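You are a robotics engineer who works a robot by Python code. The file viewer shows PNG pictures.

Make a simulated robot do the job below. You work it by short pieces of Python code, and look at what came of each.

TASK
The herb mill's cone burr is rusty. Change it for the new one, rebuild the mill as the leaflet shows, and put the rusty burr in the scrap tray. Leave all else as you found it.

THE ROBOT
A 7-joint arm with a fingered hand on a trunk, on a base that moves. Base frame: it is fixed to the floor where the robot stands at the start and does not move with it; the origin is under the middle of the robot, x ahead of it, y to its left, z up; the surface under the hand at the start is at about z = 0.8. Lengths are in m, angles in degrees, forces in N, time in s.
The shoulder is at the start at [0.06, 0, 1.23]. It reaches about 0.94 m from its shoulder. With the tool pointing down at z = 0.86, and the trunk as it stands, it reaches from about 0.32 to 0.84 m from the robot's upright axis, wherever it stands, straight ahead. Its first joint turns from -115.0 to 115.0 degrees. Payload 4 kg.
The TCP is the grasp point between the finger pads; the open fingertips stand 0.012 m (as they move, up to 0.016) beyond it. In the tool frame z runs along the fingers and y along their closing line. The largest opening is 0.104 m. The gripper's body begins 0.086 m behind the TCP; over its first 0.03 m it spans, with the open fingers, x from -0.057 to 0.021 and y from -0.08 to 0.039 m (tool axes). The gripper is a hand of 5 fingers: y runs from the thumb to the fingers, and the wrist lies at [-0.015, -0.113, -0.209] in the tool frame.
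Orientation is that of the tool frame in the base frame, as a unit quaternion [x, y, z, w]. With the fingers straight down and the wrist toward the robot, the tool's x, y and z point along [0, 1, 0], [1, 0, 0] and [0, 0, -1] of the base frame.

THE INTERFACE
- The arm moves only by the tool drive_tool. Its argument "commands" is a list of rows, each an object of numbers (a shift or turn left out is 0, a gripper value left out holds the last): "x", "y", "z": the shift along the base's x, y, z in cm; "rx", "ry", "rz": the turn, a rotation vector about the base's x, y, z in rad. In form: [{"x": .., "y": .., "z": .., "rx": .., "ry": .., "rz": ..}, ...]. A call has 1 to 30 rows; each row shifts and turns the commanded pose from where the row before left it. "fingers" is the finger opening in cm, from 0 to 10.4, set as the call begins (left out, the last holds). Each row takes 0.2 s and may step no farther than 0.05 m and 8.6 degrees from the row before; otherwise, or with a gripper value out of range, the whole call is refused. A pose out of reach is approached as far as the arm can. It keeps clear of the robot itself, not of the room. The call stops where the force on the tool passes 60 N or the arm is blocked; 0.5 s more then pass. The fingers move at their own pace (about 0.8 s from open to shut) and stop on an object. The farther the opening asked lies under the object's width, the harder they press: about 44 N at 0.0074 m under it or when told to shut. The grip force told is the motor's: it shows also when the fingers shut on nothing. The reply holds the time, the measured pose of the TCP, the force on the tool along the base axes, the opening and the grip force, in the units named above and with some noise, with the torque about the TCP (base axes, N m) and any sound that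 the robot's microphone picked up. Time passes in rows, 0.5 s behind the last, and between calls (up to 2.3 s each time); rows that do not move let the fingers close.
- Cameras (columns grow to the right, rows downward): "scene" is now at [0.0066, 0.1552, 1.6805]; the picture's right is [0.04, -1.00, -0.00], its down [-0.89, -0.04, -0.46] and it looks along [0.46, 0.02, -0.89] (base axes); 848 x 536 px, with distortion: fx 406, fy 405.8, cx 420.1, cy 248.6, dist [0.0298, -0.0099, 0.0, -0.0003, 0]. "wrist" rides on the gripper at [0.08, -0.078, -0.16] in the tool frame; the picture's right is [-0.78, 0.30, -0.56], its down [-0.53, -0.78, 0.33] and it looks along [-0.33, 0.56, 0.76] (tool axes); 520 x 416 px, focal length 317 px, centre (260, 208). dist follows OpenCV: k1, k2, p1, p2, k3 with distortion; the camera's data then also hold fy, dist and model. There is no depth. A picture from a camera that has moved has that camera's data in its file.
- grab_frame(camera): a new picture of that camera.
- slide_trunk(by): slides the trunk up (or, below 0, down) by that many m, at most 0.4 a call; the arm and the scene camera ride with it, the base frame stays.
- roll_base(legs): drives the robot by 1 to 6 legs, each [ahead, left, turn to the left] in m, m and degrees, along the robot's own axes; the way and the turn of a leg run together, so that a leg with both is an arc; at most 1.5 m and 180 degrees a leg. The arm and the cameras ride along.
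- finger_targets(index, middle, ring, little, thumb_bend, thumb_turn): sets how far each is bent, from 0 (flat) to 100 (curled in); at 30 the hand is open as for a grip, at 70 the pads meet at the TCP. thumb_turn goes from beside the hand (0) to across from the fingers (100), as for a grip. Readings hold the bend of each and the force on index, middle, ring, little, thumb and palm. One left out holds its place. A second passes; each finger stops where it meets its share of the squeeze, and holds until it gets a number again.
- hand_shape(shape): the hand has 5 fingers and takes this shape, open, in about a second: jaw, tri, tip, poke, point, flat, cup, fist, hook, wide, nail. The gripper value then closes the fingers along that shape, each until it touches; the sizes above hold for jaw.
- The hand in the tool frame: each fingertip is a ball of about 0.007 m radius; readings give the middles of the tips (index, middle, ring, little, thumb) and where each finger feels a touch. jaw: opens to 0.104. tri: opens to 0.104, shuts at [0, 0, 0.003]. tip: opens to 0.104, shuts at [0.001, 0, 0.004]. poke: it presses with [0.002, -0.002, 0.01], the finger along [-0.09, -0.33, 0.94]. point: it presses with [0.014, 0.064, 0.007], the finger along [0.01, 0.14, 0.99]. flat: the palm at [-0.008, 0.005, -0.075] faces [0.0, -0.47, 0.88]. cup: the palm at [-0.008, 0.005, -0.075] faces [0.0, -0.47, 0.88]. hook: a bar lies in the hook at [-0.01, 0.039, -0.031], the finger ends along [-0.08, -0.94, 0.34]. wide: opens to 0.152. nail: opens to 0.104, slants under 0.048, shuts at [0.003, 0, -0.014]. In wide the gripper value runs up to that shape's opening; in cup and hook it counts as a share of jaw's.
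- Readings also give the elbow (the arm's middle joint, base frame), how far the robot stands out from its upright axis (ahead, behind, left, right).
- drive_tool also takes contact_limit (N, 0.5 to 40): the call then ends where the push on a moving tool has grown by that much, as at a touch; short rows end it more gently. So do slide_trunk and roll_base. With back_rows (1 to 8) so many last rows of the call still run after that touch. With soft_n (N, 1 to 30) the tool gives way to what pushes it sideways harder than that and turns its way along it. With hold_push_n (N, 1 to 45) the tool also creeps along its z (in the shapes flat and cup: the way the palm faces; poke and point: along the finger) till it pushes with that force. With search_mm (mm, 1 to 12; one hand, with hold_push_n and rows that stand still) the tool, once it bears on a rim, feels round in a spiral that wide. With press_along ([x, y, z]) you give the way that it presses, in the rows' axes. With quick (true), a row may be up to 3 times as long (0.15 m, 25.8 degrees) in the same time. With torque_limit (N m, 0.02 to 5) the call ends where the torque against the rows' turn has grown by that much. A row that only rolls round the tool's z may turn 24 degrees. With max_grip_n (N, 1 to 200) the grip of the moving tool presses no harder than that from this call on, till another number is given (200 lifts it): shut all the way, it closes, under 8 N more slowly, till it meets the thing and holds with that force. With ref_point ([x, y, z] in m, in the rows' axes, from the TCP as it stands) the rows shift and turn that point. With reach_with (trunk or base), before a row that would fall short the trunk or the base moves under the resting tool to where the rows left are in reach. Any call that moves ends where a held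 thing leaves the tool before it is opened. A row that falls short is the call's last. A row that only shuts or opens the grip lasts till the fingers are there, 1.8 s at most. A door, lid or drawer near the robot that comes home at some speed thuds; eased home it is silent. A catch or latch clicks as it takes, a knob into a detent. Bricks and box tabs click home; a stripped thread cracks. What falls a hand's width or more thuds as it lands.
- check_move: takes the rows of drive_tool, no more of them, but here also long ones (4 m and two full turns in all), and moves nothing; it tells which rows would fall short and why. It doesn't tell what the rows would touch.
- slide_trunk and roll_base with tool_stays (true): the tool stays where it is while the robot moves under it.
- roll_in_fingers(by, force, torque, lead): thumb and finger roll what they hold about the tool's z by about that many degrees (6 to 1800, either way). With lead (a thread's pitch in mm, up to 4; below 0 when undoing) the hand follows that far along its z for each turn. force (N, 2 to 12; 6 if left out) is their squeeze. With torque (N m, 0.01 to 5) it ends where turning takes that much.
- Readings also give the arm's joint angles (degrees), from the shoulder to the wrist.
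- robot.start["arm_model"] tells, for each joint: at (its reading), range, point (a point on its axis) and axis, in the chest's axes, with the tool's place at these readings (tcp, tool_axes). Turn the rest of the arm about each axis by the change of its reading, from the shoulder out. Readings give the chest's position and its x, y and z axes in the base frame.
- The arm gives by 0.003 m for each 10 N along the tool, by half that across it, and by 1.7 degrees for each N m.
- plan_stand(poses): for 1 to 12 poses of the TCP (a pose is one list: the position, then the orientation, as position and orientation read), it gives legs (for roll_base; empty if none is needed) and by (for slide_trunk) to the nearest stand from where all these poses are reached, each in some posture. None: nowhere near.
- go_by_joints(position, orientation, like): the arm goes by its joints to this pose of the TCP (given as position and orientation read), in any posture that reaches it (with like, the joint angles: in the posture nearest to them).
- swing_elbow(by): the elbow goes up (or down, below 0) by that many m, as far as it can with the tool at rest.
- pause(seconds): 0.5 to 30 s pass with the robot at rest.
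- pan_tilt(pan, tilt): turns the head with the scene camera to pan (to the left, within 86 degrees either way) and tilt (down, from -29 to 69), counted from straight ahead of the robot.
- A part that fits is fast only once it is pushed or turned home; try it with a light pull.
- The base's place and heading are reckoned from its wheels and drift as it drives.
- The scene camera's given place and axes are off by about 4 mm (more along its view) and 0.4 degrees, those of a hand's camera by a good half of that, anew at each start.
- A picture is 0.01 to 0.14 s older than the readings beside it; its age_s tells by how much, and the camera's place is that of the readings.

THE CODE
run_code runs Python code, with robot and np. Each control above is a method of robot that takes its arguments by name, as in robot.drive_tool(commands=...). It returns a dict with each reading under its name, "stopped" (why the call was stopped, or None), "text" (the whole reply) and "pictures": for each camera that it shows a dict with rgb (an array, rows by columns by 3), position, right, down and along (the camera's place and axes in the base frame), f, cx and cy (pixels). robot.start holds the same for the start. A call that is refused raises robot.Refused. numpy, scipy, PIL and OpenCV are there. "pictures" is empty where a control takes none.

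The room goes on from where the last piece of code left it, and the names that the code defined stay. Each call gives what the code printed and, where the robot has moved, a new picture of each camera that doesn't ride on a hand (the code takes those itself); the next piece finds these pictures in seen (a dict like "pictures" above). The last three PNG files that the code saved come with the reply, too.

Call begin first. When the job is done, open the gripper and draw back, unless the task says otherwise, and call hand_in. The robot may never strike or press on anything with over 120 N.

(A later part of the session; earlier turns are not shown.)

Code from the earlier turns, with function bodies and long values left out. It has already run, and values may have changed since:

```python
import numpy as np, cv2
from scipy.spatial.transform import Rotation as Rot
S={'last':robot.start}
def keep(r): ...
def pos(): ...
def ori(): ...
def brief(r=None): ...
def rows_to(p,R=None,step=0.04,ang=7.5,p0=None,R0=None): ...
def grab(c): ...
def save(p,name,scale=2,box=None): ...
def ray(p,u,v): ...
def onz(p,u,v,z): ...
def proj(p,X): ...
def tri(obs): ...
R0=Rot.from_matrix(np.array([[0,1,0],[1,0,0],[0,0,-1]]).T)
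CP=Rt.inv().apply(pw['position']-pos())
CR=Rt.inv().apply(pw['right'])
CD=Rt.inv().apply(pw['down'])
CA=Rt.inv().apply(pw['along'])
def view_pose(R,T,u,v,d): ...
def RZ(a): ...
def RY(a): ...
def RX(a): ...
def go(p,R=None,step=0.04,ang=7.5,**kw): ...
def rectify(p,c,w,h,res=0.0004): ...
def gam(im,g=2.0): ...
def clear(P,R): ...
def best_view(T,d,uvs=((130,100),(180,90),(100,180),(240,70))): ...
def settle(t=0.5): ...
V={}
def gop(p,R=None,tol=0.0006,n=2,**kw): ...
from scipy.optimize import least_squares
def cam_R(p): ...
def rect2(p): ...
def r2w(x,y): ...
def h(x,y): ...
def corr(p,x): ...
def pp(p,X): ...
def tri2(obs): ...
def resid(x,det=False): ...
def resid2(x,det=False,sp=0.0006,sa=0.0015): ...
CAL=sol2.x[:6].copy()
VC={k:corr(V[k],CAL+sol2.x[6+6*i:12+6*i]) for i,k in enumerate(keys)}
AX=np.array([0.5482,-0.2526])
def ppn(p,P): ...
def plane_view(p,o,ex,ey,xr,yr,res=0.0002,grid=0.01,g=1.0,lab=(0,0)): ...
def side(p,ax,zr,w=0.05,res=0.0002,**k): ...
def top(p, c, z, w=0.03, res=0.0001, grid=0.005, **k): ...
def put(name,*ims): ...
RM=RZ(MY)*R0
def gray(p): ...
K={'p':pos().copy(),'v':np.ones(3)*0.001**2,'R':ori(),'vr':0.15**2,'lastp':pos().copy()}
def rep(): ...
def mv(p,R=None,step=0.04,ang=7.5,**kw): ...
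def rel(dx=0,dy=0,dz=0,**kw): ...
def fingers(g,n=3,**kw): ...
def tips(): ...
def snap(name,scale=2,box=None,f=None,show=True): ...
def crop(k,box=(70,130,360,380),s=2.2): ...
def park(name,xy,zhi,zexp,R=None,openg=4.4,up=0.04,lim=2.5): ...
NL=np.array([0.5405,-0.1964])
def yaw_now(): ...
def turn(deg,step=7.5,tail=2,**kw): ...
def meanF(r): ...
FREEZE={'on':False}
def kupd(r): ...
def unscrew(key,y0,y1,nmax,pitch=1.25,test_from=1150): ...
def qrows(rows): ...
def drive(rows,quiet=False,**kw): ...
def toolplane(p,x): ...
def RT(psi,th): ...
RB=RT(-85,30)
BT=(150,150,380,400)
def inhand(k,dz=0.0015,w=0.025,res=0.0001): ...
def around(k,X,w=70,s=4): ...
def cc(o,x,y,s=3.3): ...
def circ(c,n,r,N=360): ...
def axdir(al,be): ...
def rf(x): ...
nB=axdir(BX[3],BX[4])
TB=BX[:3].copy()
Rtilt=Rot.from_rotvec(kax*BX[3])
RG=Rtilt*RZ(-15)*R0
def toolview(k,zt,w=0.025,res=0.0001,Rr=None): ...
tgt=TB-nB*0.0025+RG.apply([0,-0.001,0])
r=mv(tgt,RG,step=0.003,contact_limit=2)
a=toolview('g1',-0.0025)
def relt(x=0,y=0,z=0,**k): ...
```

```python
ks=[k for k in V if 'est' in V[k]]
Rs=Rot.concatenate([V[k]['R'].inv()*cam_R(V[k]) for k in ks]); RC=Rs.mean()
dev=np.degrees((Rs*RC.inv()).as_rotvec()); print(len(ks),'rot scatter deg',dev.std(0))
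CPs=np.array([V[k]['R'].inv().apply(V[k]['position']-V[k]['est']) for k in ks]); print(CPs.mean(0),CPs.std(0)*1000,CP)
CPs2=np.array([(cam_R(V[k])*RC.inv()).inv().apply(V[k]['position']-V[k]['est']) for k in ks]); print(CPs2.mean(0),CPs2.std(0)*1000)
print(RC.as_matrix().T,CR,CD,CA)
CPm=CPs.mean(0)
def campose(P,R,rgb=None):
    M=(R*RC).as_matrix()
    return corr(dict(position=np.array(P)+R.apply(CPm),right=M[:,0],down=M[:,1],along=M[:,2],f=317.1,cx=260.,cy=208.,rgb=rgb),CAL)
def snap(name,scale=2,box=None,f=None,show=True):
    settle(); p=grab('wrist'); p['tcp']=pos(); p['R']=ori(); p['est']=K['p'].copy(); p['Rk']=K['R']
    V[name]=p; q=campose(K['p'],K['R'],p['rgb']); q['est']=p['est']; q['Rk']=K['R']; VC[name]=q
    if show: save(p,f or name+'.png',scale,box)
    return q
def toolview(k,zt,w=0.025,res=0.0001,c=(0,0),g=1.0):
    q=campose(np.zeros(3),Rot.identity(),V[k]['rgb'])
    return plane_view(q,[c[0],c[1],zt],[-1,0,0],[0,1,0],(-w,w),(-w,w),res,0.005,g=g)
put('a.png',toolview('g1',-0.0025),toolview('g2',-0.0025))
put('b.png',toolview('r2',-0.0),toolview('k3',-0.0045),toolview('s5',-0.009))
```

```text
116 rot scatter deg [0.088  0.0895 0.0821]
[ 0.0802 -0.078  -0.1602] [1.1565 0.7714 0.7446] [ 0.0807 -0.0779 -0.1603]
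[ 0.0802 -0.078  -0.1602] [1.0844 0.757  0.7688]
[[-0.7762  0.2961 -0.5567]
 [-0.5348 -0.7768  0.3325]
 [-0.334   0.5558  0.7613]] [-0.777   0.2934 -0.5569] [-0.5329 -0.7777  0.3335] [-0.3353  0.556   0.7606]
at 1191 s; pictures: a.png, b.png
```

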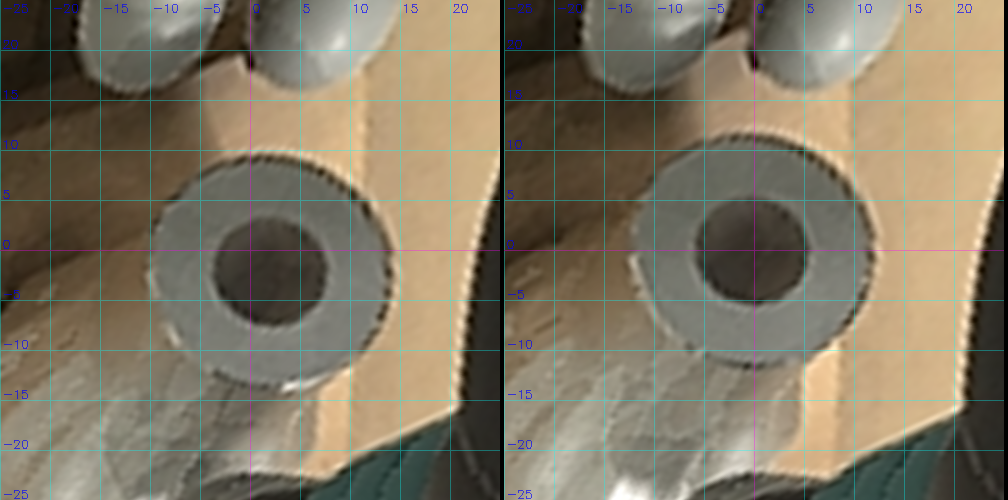

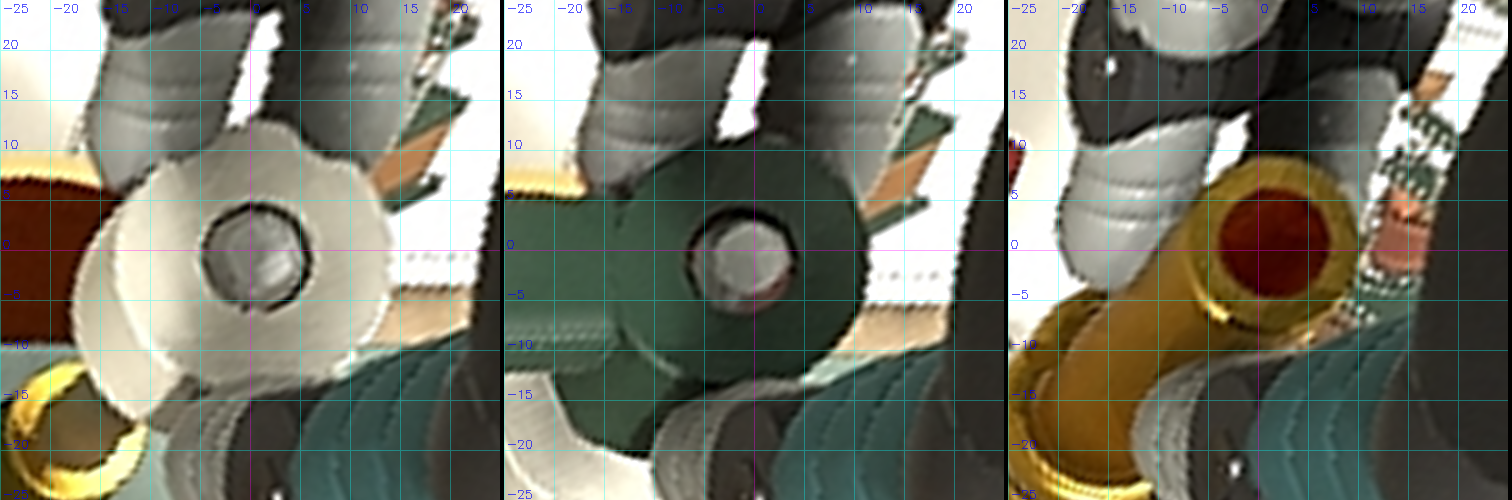

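```python
relt(0,0.0005,0,quiet=True)
r=fingers(0,n=8,max_grip_n=10); print(r['touch'],r['fingertips'])
snap('g3',show=False)
r=mv(K['p']+nB*0.003+[0,0,0.003],None,step=0.001,contact_limit=4); print(r.get('touch'))
snap('g4',show=False)
put('a.png',toolview('g3',-0.0025,w=0.03),toolview('g4',-0.0025,w=0.03))
```

```text
est [ 0.6162 -0.0014  0.8471] read [0.6178, -0.0007, 0.8469] F [0.25, -0.49, 0.37] T [0.0, 0.05, -0.01] gap 0.0148 gf 6.7 ff [2.5, 3.1, 0.1, 0.1, 6.3, 0.0] 
[[0.0075, 0.0068, 0.0027], [-0.0048, 0.005, 0.009], None, None, [0.0011, -0.0151, 0.0043]] [[0.0093, 0.0123, 0.0034], [-0.0092, 0.008, 0.0036], [-0.0235, -0.0062, -0.0639], [-0.0361, -0.0064, -0.0679], [0.0005, -0.0208, 0.0032]]
est [ 0.6182 -0.0018  0.8523] read [0.6182, -0.002, 0.8525] F [0.1, -0.5, -1.4] T [0.01, -0.04, -0.04] gap 0.0138 gf 7.0 ff [3.9, 2.7, 0.0, 0.0, 5.2, 0.0] 
[[0.0081, 0.0085, 0.0042], [-0.0051, 0.0038, 0.0062], None, None, [0.0008, -0.014, 0.0022]]
at 1197 s; pictures: scene, a.png
```

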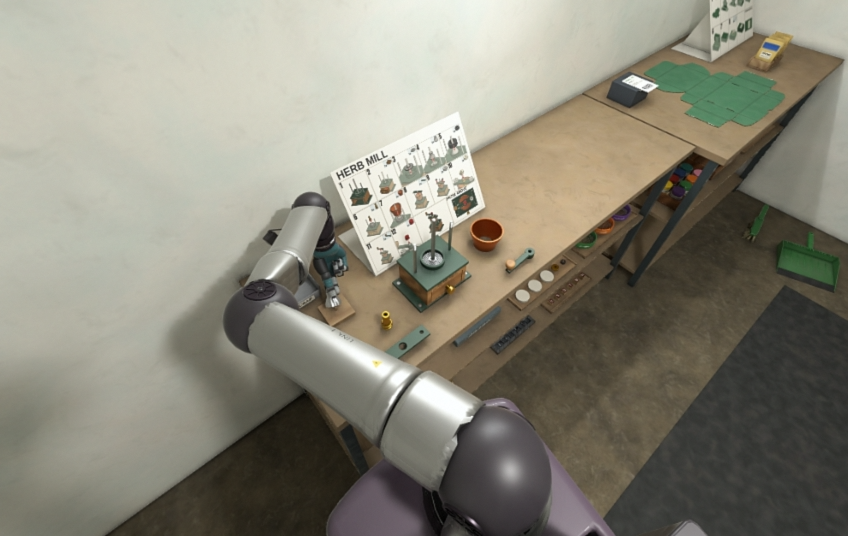

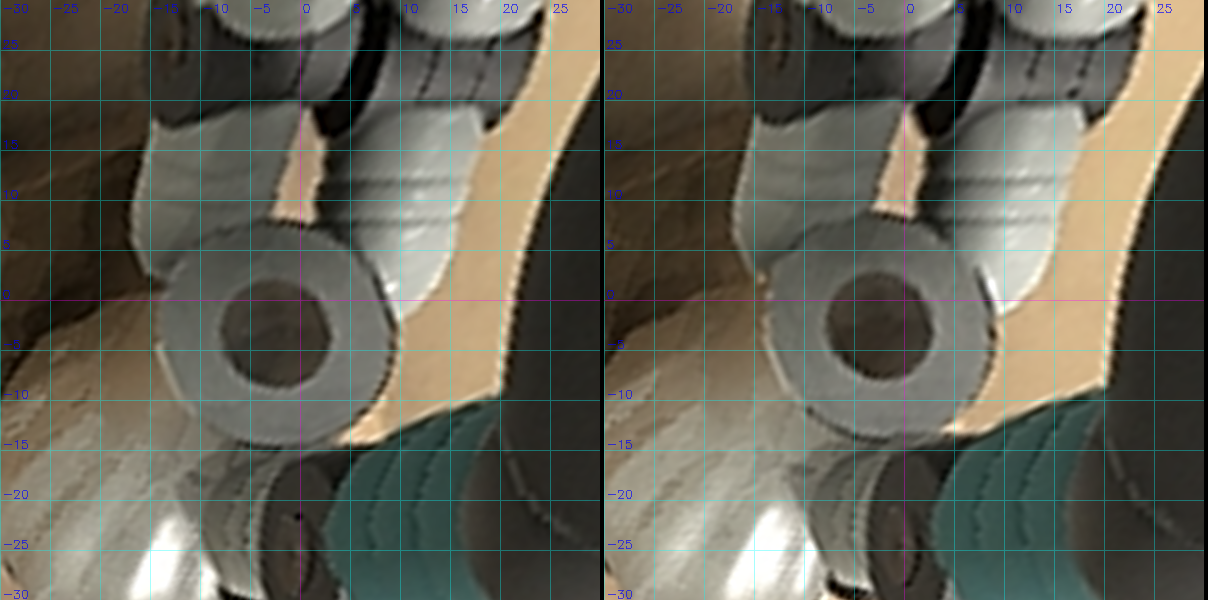

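```python
r=mv(K['p']+[0.002,0,0.02],None,step=0.002,contact_limit=4); print(r.get('touch'))
snap('g5',show=False)
if not r['stopped']:
    r=mv([0.615,-0.005,0.885],RZ(-15)*R0,ang=3); print(r.get('touch'))
    snap('g6',show=False)
    put('a.png',toolview('g5',-0.0025,w=0.03),toolview('g6',-0.0025,w=0.03)); put('b.png',crop('g5',BT,2),crop('g6',BT,2))
```

```text
est [ 0.6202 -0.0017  0.8722] read [0.6206, -0.0013, 0.871] F [0.7, -0.4, -1.5] T [0.02, -0.02, 0.01] gap 0.0135 gf 10.1 ff [5.8, 4.2, 0.0, 0.0, 7.8, 0.0] 
[[0.0083, 0.0076, 0.0025], [-0.0051, 0.005, 0.0077], None, None, [0.0011, -0.0142, 0.0035]]
est [ 0.615  -0.0052  0.8849] read [0.6145, -0.0066, 0.8846] F [-0.2, 0.5, -0.8] T [-0.01, 0.0, 0.01] gap 0.0128 gf 9.5 ff [5.5, 3.7, 0.1, 0.0, 7.9, 0.0] 
[[0.0067, 0.0078, 0.0033], [-0.0045, 0.0046, 0.0052], None, None, [0.001, -0.0138, 0.0018]]
at 1204 s; pictures: scene, a.png, b.png
```

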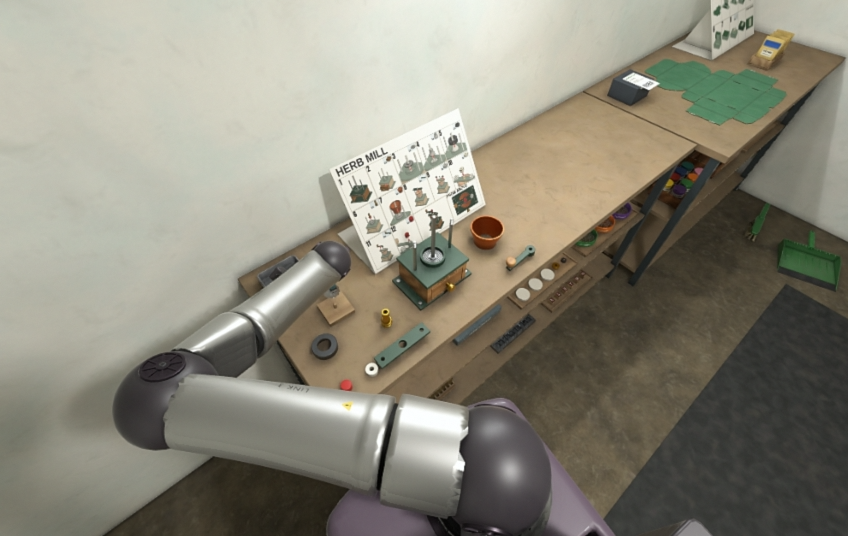

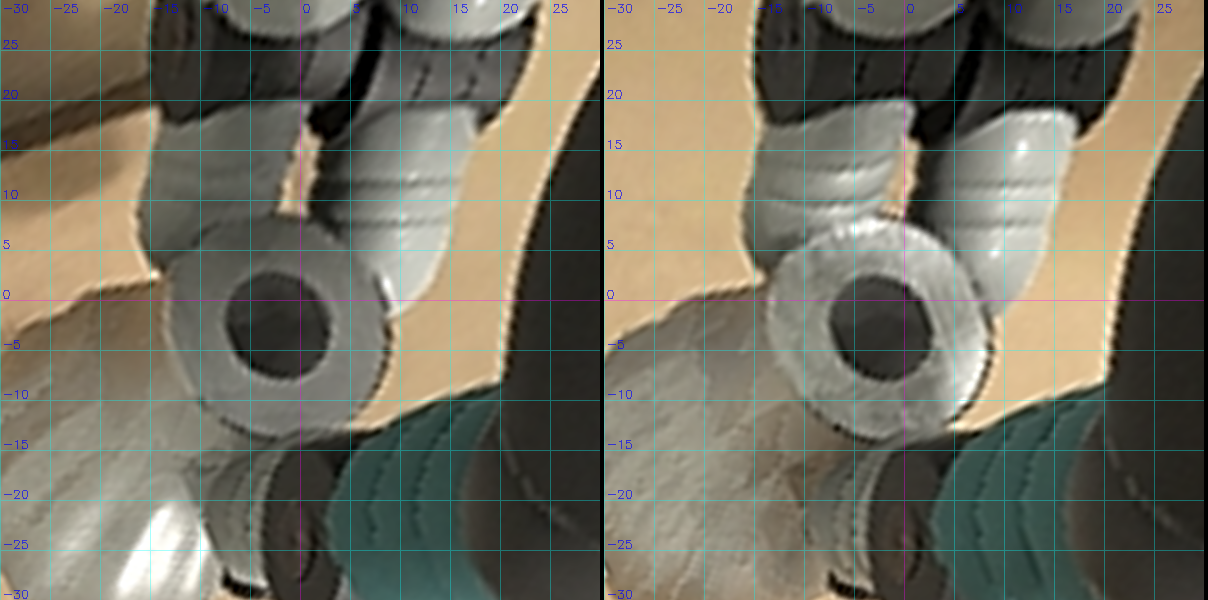

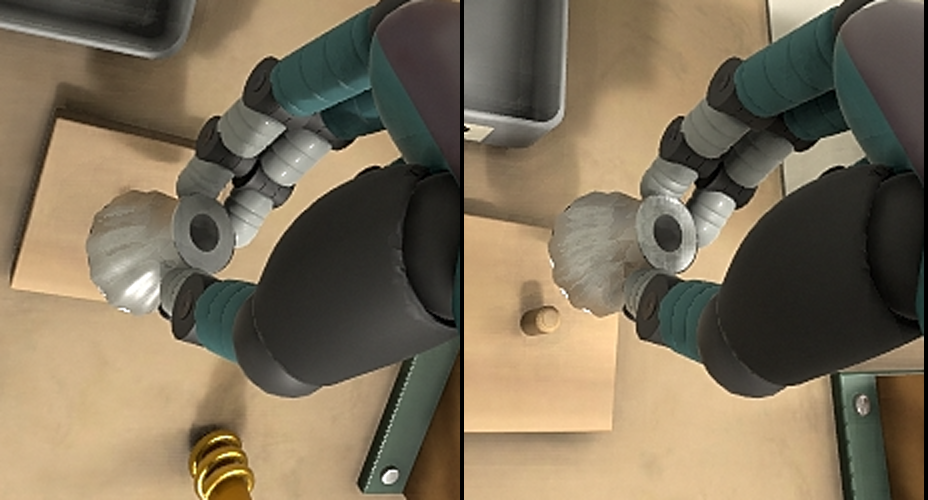

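```python
QT=campose(np.zeros(3),Rot.identity())
def tv2px(pts,zt,w=0.03,res=0.0001,off=0):
    P=np.array([[-(-w+(x-off)*res),w-y*res,zt] for x,y in pts]); return np.array(ppn(QT,P)).T
def fit_inhand(sets,x0,prior_z=None):
    # sets: list of (pixels, radius, distance below the top); x=(cx,cy,cz,tx,ty): axis points down = (tx,ty,1)
    def f(x):
        n=np.array([x[3],x[4],1.]); n/=np.linalg.norm(n); out=[]
        for px,rad,L in sets:
            U=np.array(ppn(QT,circ(x[:3]+n*L,n,rad,1500))).T
            out+=[np.min(np.linalg.norm(U-o,axis=1)) for o in px]
        if prior_z is not None: out.append((x[2]-prior_z[0])/prior_z[1]*0.4)
        return np.array(out)
    s=least_squares(f,x0,x_scale=[0.001]*3+[0.02]*2,diff_step=None); return s.x,np.sqrt(np.mean(s.fun**2))
topr=tv2px([(768,310),(790,250),(850,217),(910,225),(965,275),(991,345),(975,405),(910,440),(820,405)],-0.0025,off=604)
sk=[cc((150,150),x-464,y,2) for x,y in [(605,191),(575,203),(556,228),(552,265),(565,292),(600,316)]]
xh,e=fit_inhand([(topr,0.0118,0),(sk,0.0207,0.0343)],[0.002,-0.003,-0.002,0.1,-0.1],(-0.002,0.002)); print(xh,e,np.degrees(np.arctan(xh[3:])))
```

```text
[ 0.0002 -0.0007  0.0016  0.0668 -0.0392] 0.7917203514590407 [ 3.8224 -2.245 ]
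at 1204 s; pictures: none, as the robot has not moved
```

```python
RU=RZ(0)*R0
mv([0.582,-0.072,0.885],RU,step=0.01,ang=3,quiet=True)
mv([0.582,-0.072,0.85],RU,step=0.005,quiet=True)
r=mv([0.582,-0.072,0.825],RU,step=0.001,contact_limit=2); print(r.get('touch'))
snap('g7',show=False)
if r['stopped']:
    fingers(0,n=3,max_grip_n=3,quiet=True)
    fingers(4.2,n=4)
    snap('g8',show=False)
    put('a.png',toolview('g7',0.835-K['p'][2]-2*(0.835-K['p'][2]),w=0.03),toolview('g8',K['p'][2]-0.835,w=0.03))
```

```text
est [ 0.582 -0.072  0.832] read [0.5823, -0.073, 0.832] F [-0.9, -0.5, -1.2] T [0.0, -0.02, 0.0] gap 0.0138 gf 10.3 ff [6.8, 3.4, 0.1, 0.0, 8.9, 0.0] STOP stopped in row 21: the force on the tool changed by as much as was asked; the commanded pose now lies on the row's line, as far along as the tool got
[[0.0076, 0.0073, 0.0029], [-0.0047, 0.0039, 0.0092], None, None, [0.0026, -0.0141, 0.0034]]
est [ 0.5819 -0.0721  0.8323] read [0.5817, -0.0716, 0.8325] F [0.11, 0.07, -0.45] T [0.02, -0.05, 0.01] gap 0.0425 gf 0.1 ff [0.0, 0.0, 0.1, 0.0, 0.0, 0.1]
at 1217 s; pictures: scene, a.png
```

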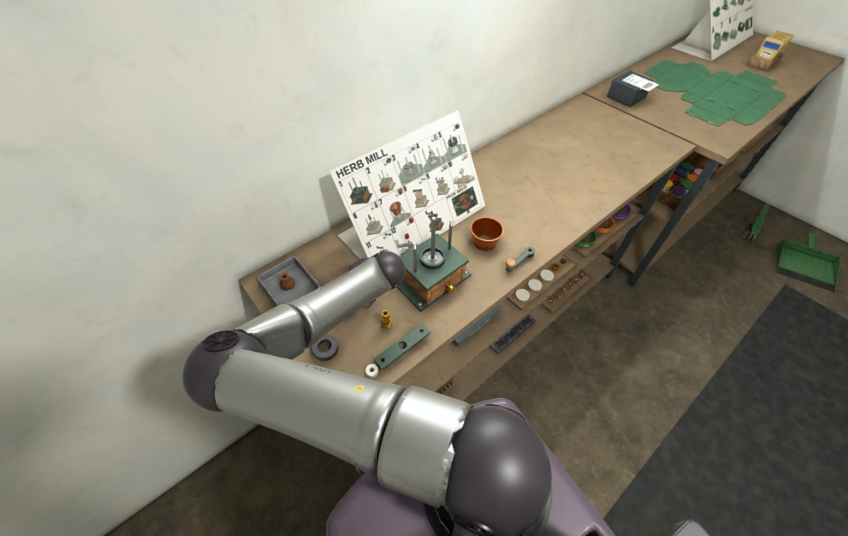

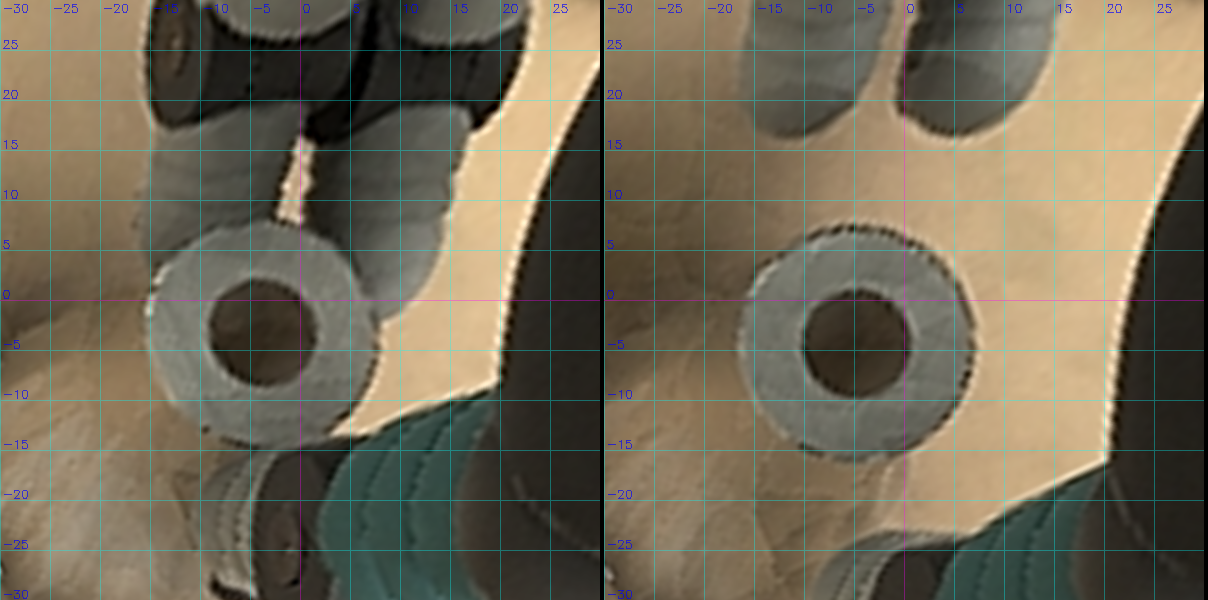

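```python
NB2=K['p']+K['R'].apply([0.0047,-0.0043,0]); print(NB2)
rel(dz=0.05,step=0.01,quiet=True)
RP=RT(-25,20)
def grip_tcp(axis_xy,ztips,R,off=(0,-0.001)):
    return np.array([axis_xy[0],axis_xy[1],ztips])-R.apply([off[0],off[1],0.0035])
g=grip_tcp(NB2,0.8285,RP)
mv(g+[0,0,0.05],RP,ang=5,quiet=True)
p0=snap('f0',show=False)
r=mv(g,RP,step=0.003,contact_limit=2); print(r.get('touch'))
p=snap('f1',show=False)
put('a.png',top(p0,NB2,0.8345,w=0.025),top(p,NB2,0.8345,w=0.025),top(VC['g8'],NB2,0.8345,w=0.025))
```

```text
[ 0.5776 -0.0674  0.8323]
est [ 0.5781 -0.069   0.8321] read [0.578, -0.0693, 0.8332] F [0.8, 0.5, -0.7] T [-0.04, 0.0, 0.01] gap 0.0425 gf 0.1 ff [0.1, 0.1, 0.0, 0.0, 0.1, 0.0] 
None
at 1225 s; pictures: scene, a.png
```

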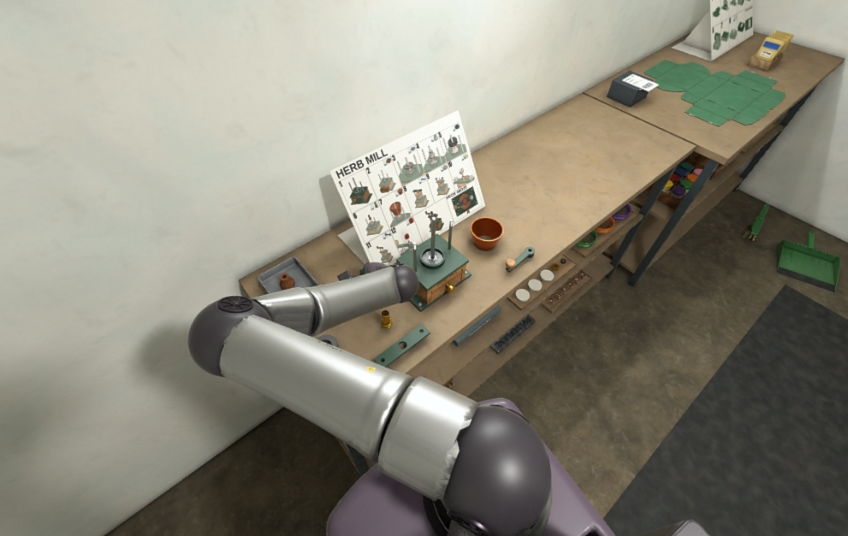

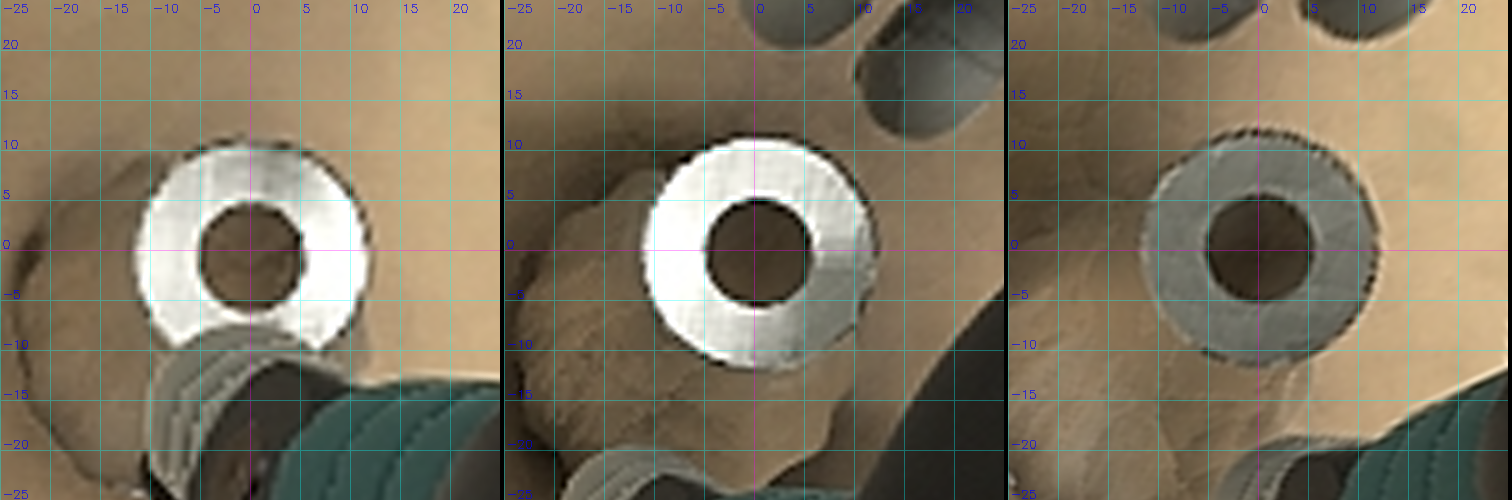

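```python
rel(dz=-0.0005,dy=-0.0003,quiet=True)
r=fingers(0,n=8,max_grip_n=10); print(r['touch'],r['fingertips'])
pa=snap('f2',show=False)
r=rel(dz=0.006,step=0.001,contact_limit=4); print(r.get('touch'))
pb=snap('f3',show=False)
keep(robot.pause(seconds=10)); rep()
pc=snap('f4',show=False)
put('a.png',*[inhand(k,0.003,w=0.03,res=0.00013) for k in('f2','f3','f4')])
```

```text
est [ 0.5781 -0.0693  0.8317] read [0.5784, -0.0695, 0.8321] F [0.0, 0.09, 0.29] T [0.01, 0.0, 0.0] gap 0.0156 gf 6.9 ff [3.2, 3.5, 0.0, 0.1, 6.4, 0.1] 
[[0.0061, 0.0088, 0.0029], [-0.007, 0.0111, 0.0077], None, None, [-0.0015, -0.012, 0.0034]] [[0.0074, 0.0129, 0.0042], [-0.0092, 0.0159, 0.004], [-0.025, -0.0071, -0.0633], [-0.0353, -0.0065, -0.0691], [0.0, -0.0182, 0.0029]]
est [ 0.5782 -0.0693  0.8375] read [0.5785, -0.0695, 0.8368] F [-0.5, 0.5, -0.9] T [-0.02, -0.01, 0.01] gap 0.0165 gf 7.1 ff [2.8, 3.0, 0.0, 0.0, 5.6, 0.0] 
[[0.0059, 0.0093, 0.0029], [-0.0076, 0.0112, 0.0071], None, None, [-0.0006, -0.0118, 0.0033]]
est [ 0.5782 -0.0693  0.8375] read [0.578, -0.0707, 0.8375] F [-0.02, 0.0, -1.43] T [0.0, 0.02, 0.01] gap 0.017 gf 6.7 ff [2.5, 3.3, 0.0, 0.1, 5.5, 0.0]
at 1242 s; pictures: scene, a.png
```

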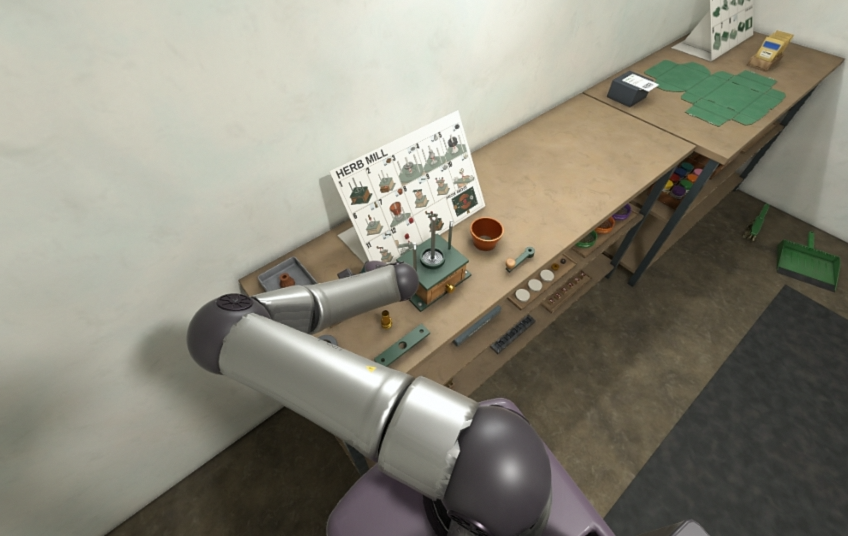

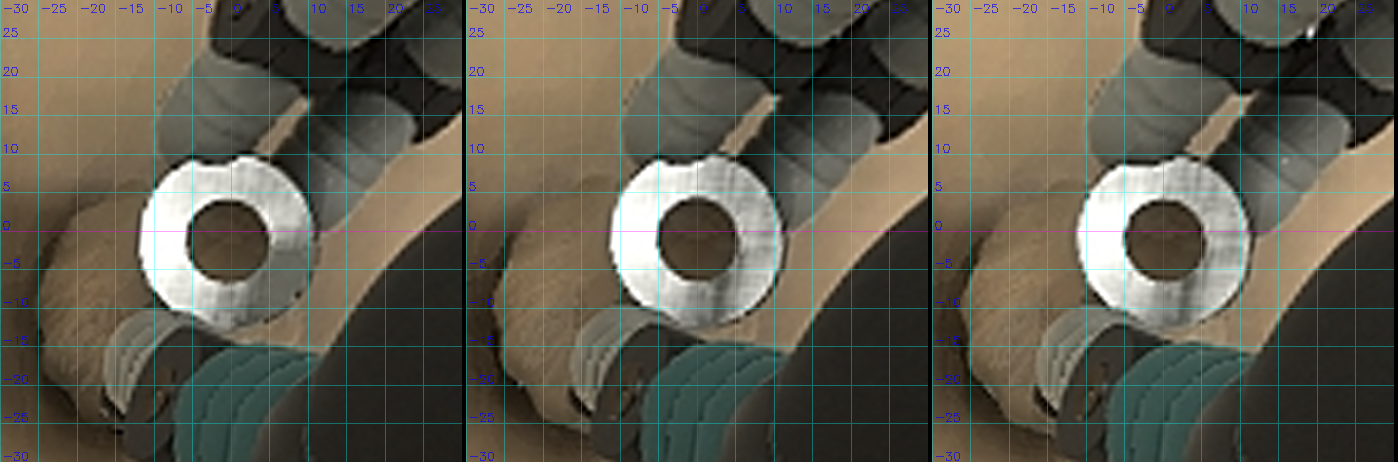

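```python
def recam(k,R):
    q=campose(V[k]['est'],R,V[k]['rgb']); q['est']=V[k]['est']; q['Rk']=R; VC[k]=q; return q
ims=[]
for k,R in [('t0',RB),('o0',RB),('t1',RB),('o5',RB)]:
    ims.append(top(recam(k,R),AX,1.0335,w=0.012,res=0.00008))
put('a.png',*ims)
ims=[]
for k,R in [('k0',RM),('k5',RM),('r2',RM),('b0',RM),('h0',RM)]:
    ims.append(top(recam(k,R),AX,1.0335,w=0.012,res=0.00008))
put('b.png',*ims)
```

```text
at 1242 s; pictures: a.png, b.png
```

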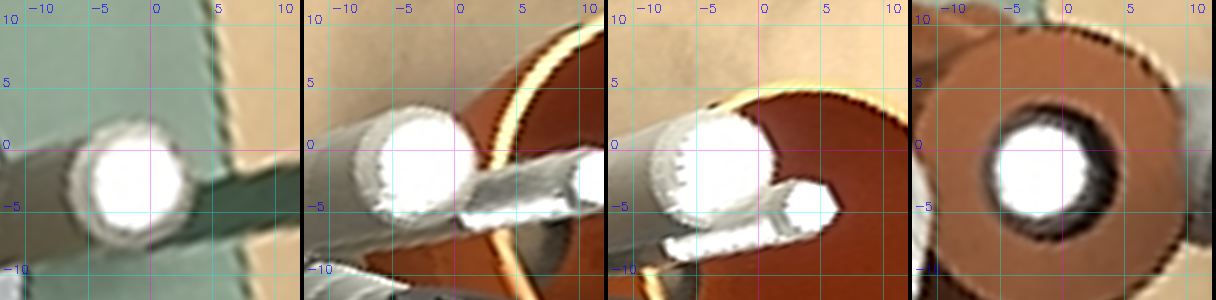

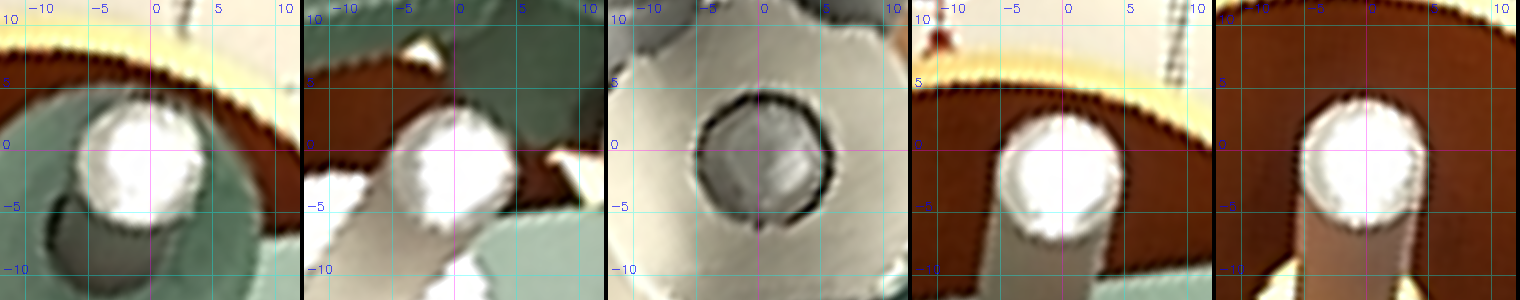

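```python
Rh=K['R']
b_t=Rh.inv().apply([-0.0016,0.0011,-0.0317]); t_t=Rh.inv().apply([-0.0013,-0.0002,0.003])
def upright(R,b_t,t_t):
    a=R.apply(t_t-b_t); a/=np.linalg.norm(a); k=np.cross(a,[0,0,1]); 
    return Rot.from_rotvec(k/max(1e-9,np.linalg.norm(k))*np.arcsin(np.linalg.norm(k)))*R
RI=upright(RT(-85,20),b_t,t_t); print(np.degrees((RI*RT(-85,20).inv()).as_rotvec()), 'tilt',np.degrees(np.arccos(-RI.apply([0,0,1])[2])))
AXT=AX+np.array([-0.0015,0.0])
tgt=np.array([AXT[0],AXT[1],1.040])-RI.apply(b_t); print(tgt)
print(robot.check_move(commands=[dict(z=25)]+rows_to([tgt[0],tgt[1],1.09],RI,p0=K['p']+[0,0,0.25],R0=K['R'])+[dict(z=-17)])['text'].split('\n')[0])
mv([0.575,-0.069,0.90],None,step=0.01,quiet=True)
mv([0.55,-0.07,1.0],RT(-55,20),step=0.015,ang=4,quiet=True)
mv([0.54,-0.09,1.095],RI,step=0.015,ang=4,quiet=True)
mv([tgt[0],tgt[1],1.095],RI,step=0.015,quiet=True)
r=mv(tgt,RI,step=0.004,contact_limit=2); print(r['touch'],r['joint angles'])
p=snap('f5')
recam('o6',RB)
put('a.png',top(VC['o5'],NL,0.990,w=0.012,res=0.00008),top(VC['o6'],NL,0.990,w=0.012,res=0.00008),top(p,NL,0.990,w=0.012,res=0.00008))
def tv_dir(k,c_t,n_t,w=0.03,res=0.00012):
    q=campose(np.zeros(3),Rot.identity(),V[k]['rgb']); n=n_t/np.linalg.norm(n_t); ex=np.cross([0,1,0],n); ex/=np.linalg.norm(ex); ey=np.cross(n,ex)
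    return plane_view(q,c_t,ex,ey,(-w,w),(-w,w),res,0.005)
put('b.png',tv_dir('f4',t_t,t_t-b_t),tv_dir('f5',t_t,t_t-b_t))
```

```text
[-1.4749  1.609  -0.    ] tilt 18.314924770699868
[ 0.5474 -0.2537  1.0717]
every row is in reach
est [ 0.5474 -0.2535  1.0718] read [0.5474, -0.2522, 1.0726] F [0.0, 0.5, -2.2] T [0.01, 0.01, 0.0] gap 0.0159 gf 9.7 ff [2.9, 5.3, 0.0, 0.0, 8.1, 0.1] 
[[0.0062, 0.0088, 0.0031], [-0.0077, 0.0108, 0.0055], None, None, [-0.0018, -0.0118, 0.0031]] [-0.2, 34.4, -25.2, 105.8, -53.5, 18.7, 121.9]
at 1254 s; pictures: scene, f5.png, a.png, b.png
```

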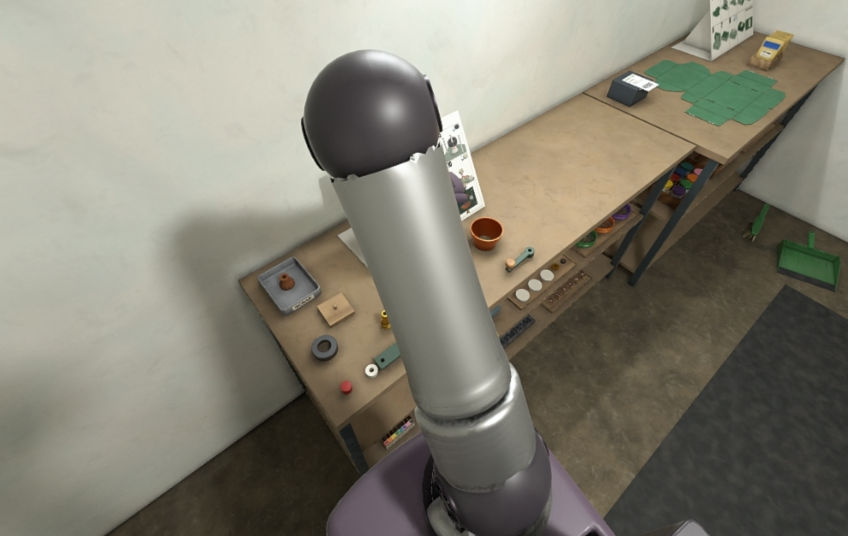

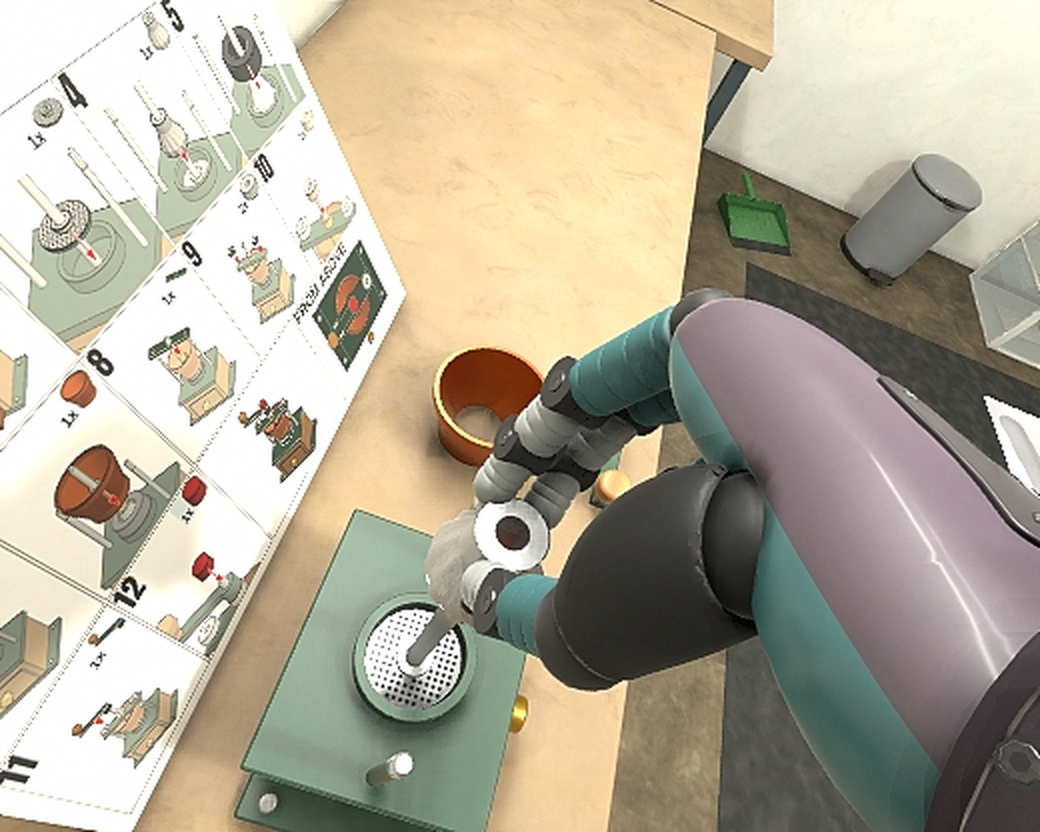

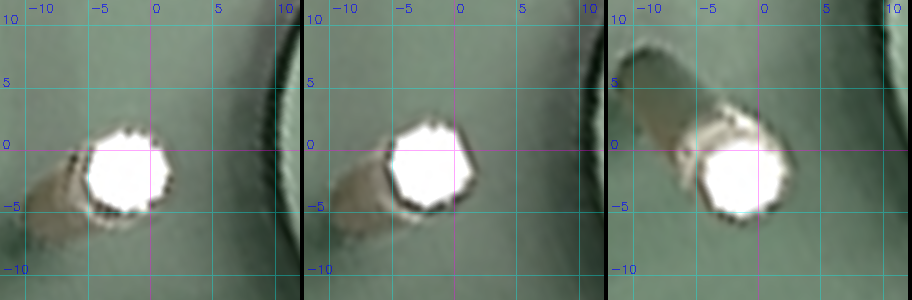

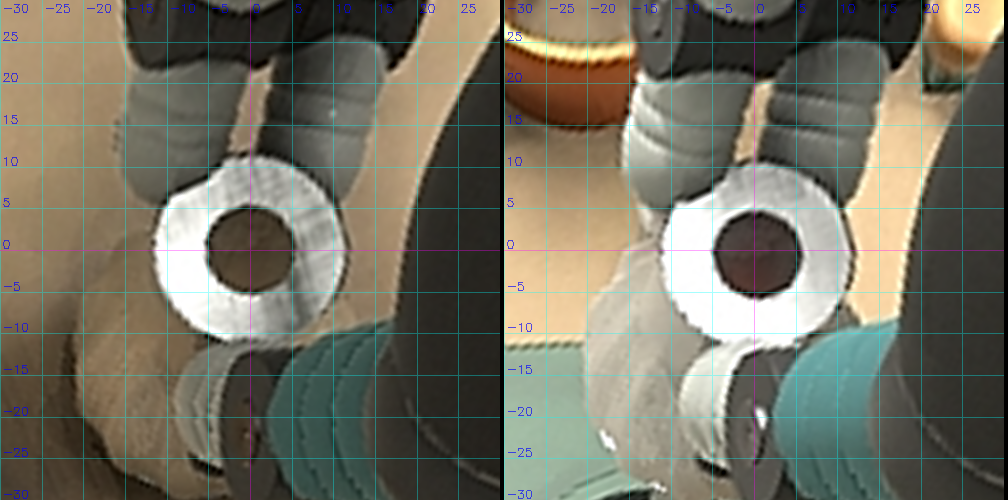

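```python
rel(dy=-0.0007,quiet=True)
r=mv([K['p'][0],K['p'][1],1.052],None,step=0.001,contact_limit=2); print(r['touch'])
r=drive([{},{},{},{}])
p=snap('f6',show=False)
put('b.png',tv_dir('f6',t_t,t_t-b_t),crop('f6',BT,2))
```

```text
est [ 0.5476 -0.2543  1.0562] read [0.5476, -0.2531, 1.0562] F [0.9, 1.5, -2.0] T [0.01, -0.02, -0.03] gap 0.0158 gf 9.9 ff [3.2, 4.7, 0.0, 0.2, 8.8, 0.1] STOP stopped in row 20: the force on the tool changed by as much as was asked; the commanded pose now lies on the row's line, as far along as the tool got
[[0.0065, 0.008, 0.0027], [-0.0074, 0.0086, 0.0043], None, None, [-0.0003, -0.0119, 0.0028]]
est [ 0.5476 -0.2543  1.0562] read [0.5477, -0.2531, 1.0564] F [0.08, 1.71, -1.86] T [0.03, 0.01, -0.01] gap 0.0158 gf 9.8 ff [3.1, 4.6, 0.0, 0.0, 8.9, 0.0]
at 1260 s; pictures: scene, b.png
```

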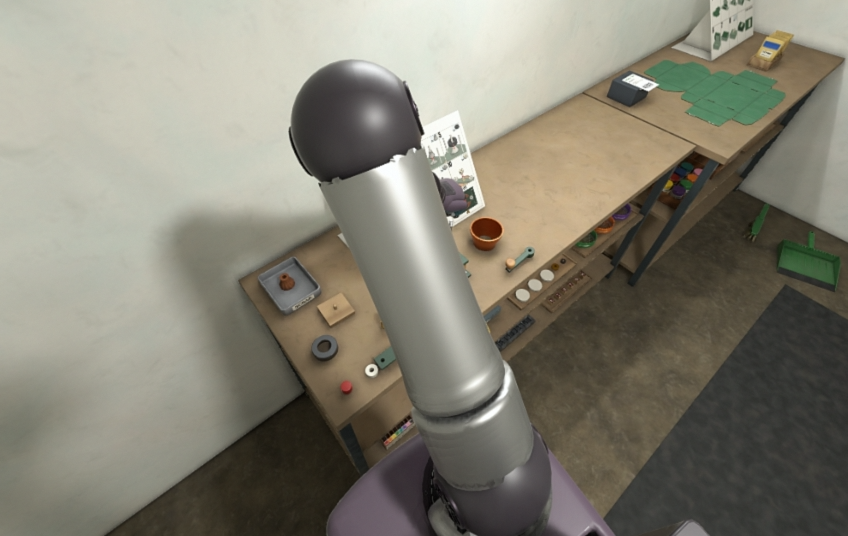

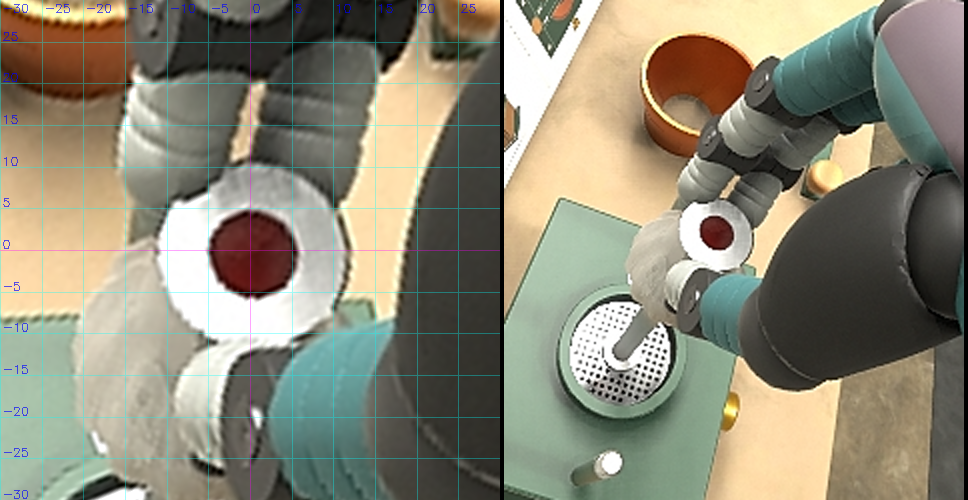

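```python
def slide_down(zend,step=0.004,lim=4,gain=0.00022,fz0=None,maxit=80,verbose=True):
    stops=0
    for i in range(maxit):
        F=meanF(S['last']); d=np.where(np.abs(F[:2])>0.7,F[:2],0)*gain; d=np.clip(d,-0.0007,0.0007)
        dz=max(zend-K['p'][2],-step)
        if dz>-0.0002: return 'end'
        n=max(1,int(np.ceil(-dz/0.002)))
        z0=K['p'][2]
        if np.abs(d).max()>0: drive([dict(x=d[0]*100,y=d[1]*100)],quiet=True)
        r=drive([dict(z=dz*100/n)]*n,quiet=True,contact_limit=lim); st=r['stopped']
        r=drive([{},{},{}],quiet=True)
        if verbose: print(K['p'],r['position'][2],meanF(r),r['finger forces'],'STOP' if st else '')
        if st and 'left the tool' in st: return 'lost'
        if st or (fz0 is not None and meanF(r)[2]>fz0):
            stops+=1
            if stops>=2: return 'contact'
        else: stops=0
    return 'maxit'
FREEZE['on']=True
print(slide_down(1.025,fz0=2))
p=snap('f7',show=False)
put('b.png',tv_dir('f7',t_t,t_t-b_t),crop('f7',BT,2))
```

```text
[ 0.5476 -0.2539  1.0522] 1.0499 [-0.46  1.38 -0.99] [3.2, 3.8, 0.1, 0.0, 8.4, 0.1] 
[ 0.5476 -0.2536  1.0482] 1.0468 [ 0.49  0.58 -0.53] [3.4, 5.0, 0.0, 0.0, 8.5, 0.0] 
[ 0.5476 -0.2536  1.0442] 1.0447 [1.1  0.75 0.07] [3.4, 4.9, 0.0, 0.1, 8.7, 0.0] 
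[ 0.5478 -0.2534  1.0402] 1.0388 [1.46 2.3  0.47] [3.4, 4.0, 0.1, 0.0, 8.9, 0.1] 
[ 0.5481 -0.2529  1.0362] 1.0356 [ 1.47  1.05 -0.62] [3.0, 4.9, 0.0, 0.0, 8.8, 0.0] 
[ 0.5484 -0.2527  1.0322] 1.0299 [ 1.09  0.61 -0.65] [3.5, 4.9, 0.1, 0.1, 8.4, 0.0] 
[ 0.5486 -0.2527  1.0282] 1.0265 [-0.24  1.16 -1.31] [3.1, 4.8, 0.0, 0.0, 8.6, 0.0] 
[ 0.5486 -0.2524  1.025 ] 1.0246 [ 0.45 -0.11 -1.19] [3.8, 5.2, 0.0, 0.1, 8.5, 0.0] 
end
at 1276 s; pictures: scene, b.png
```

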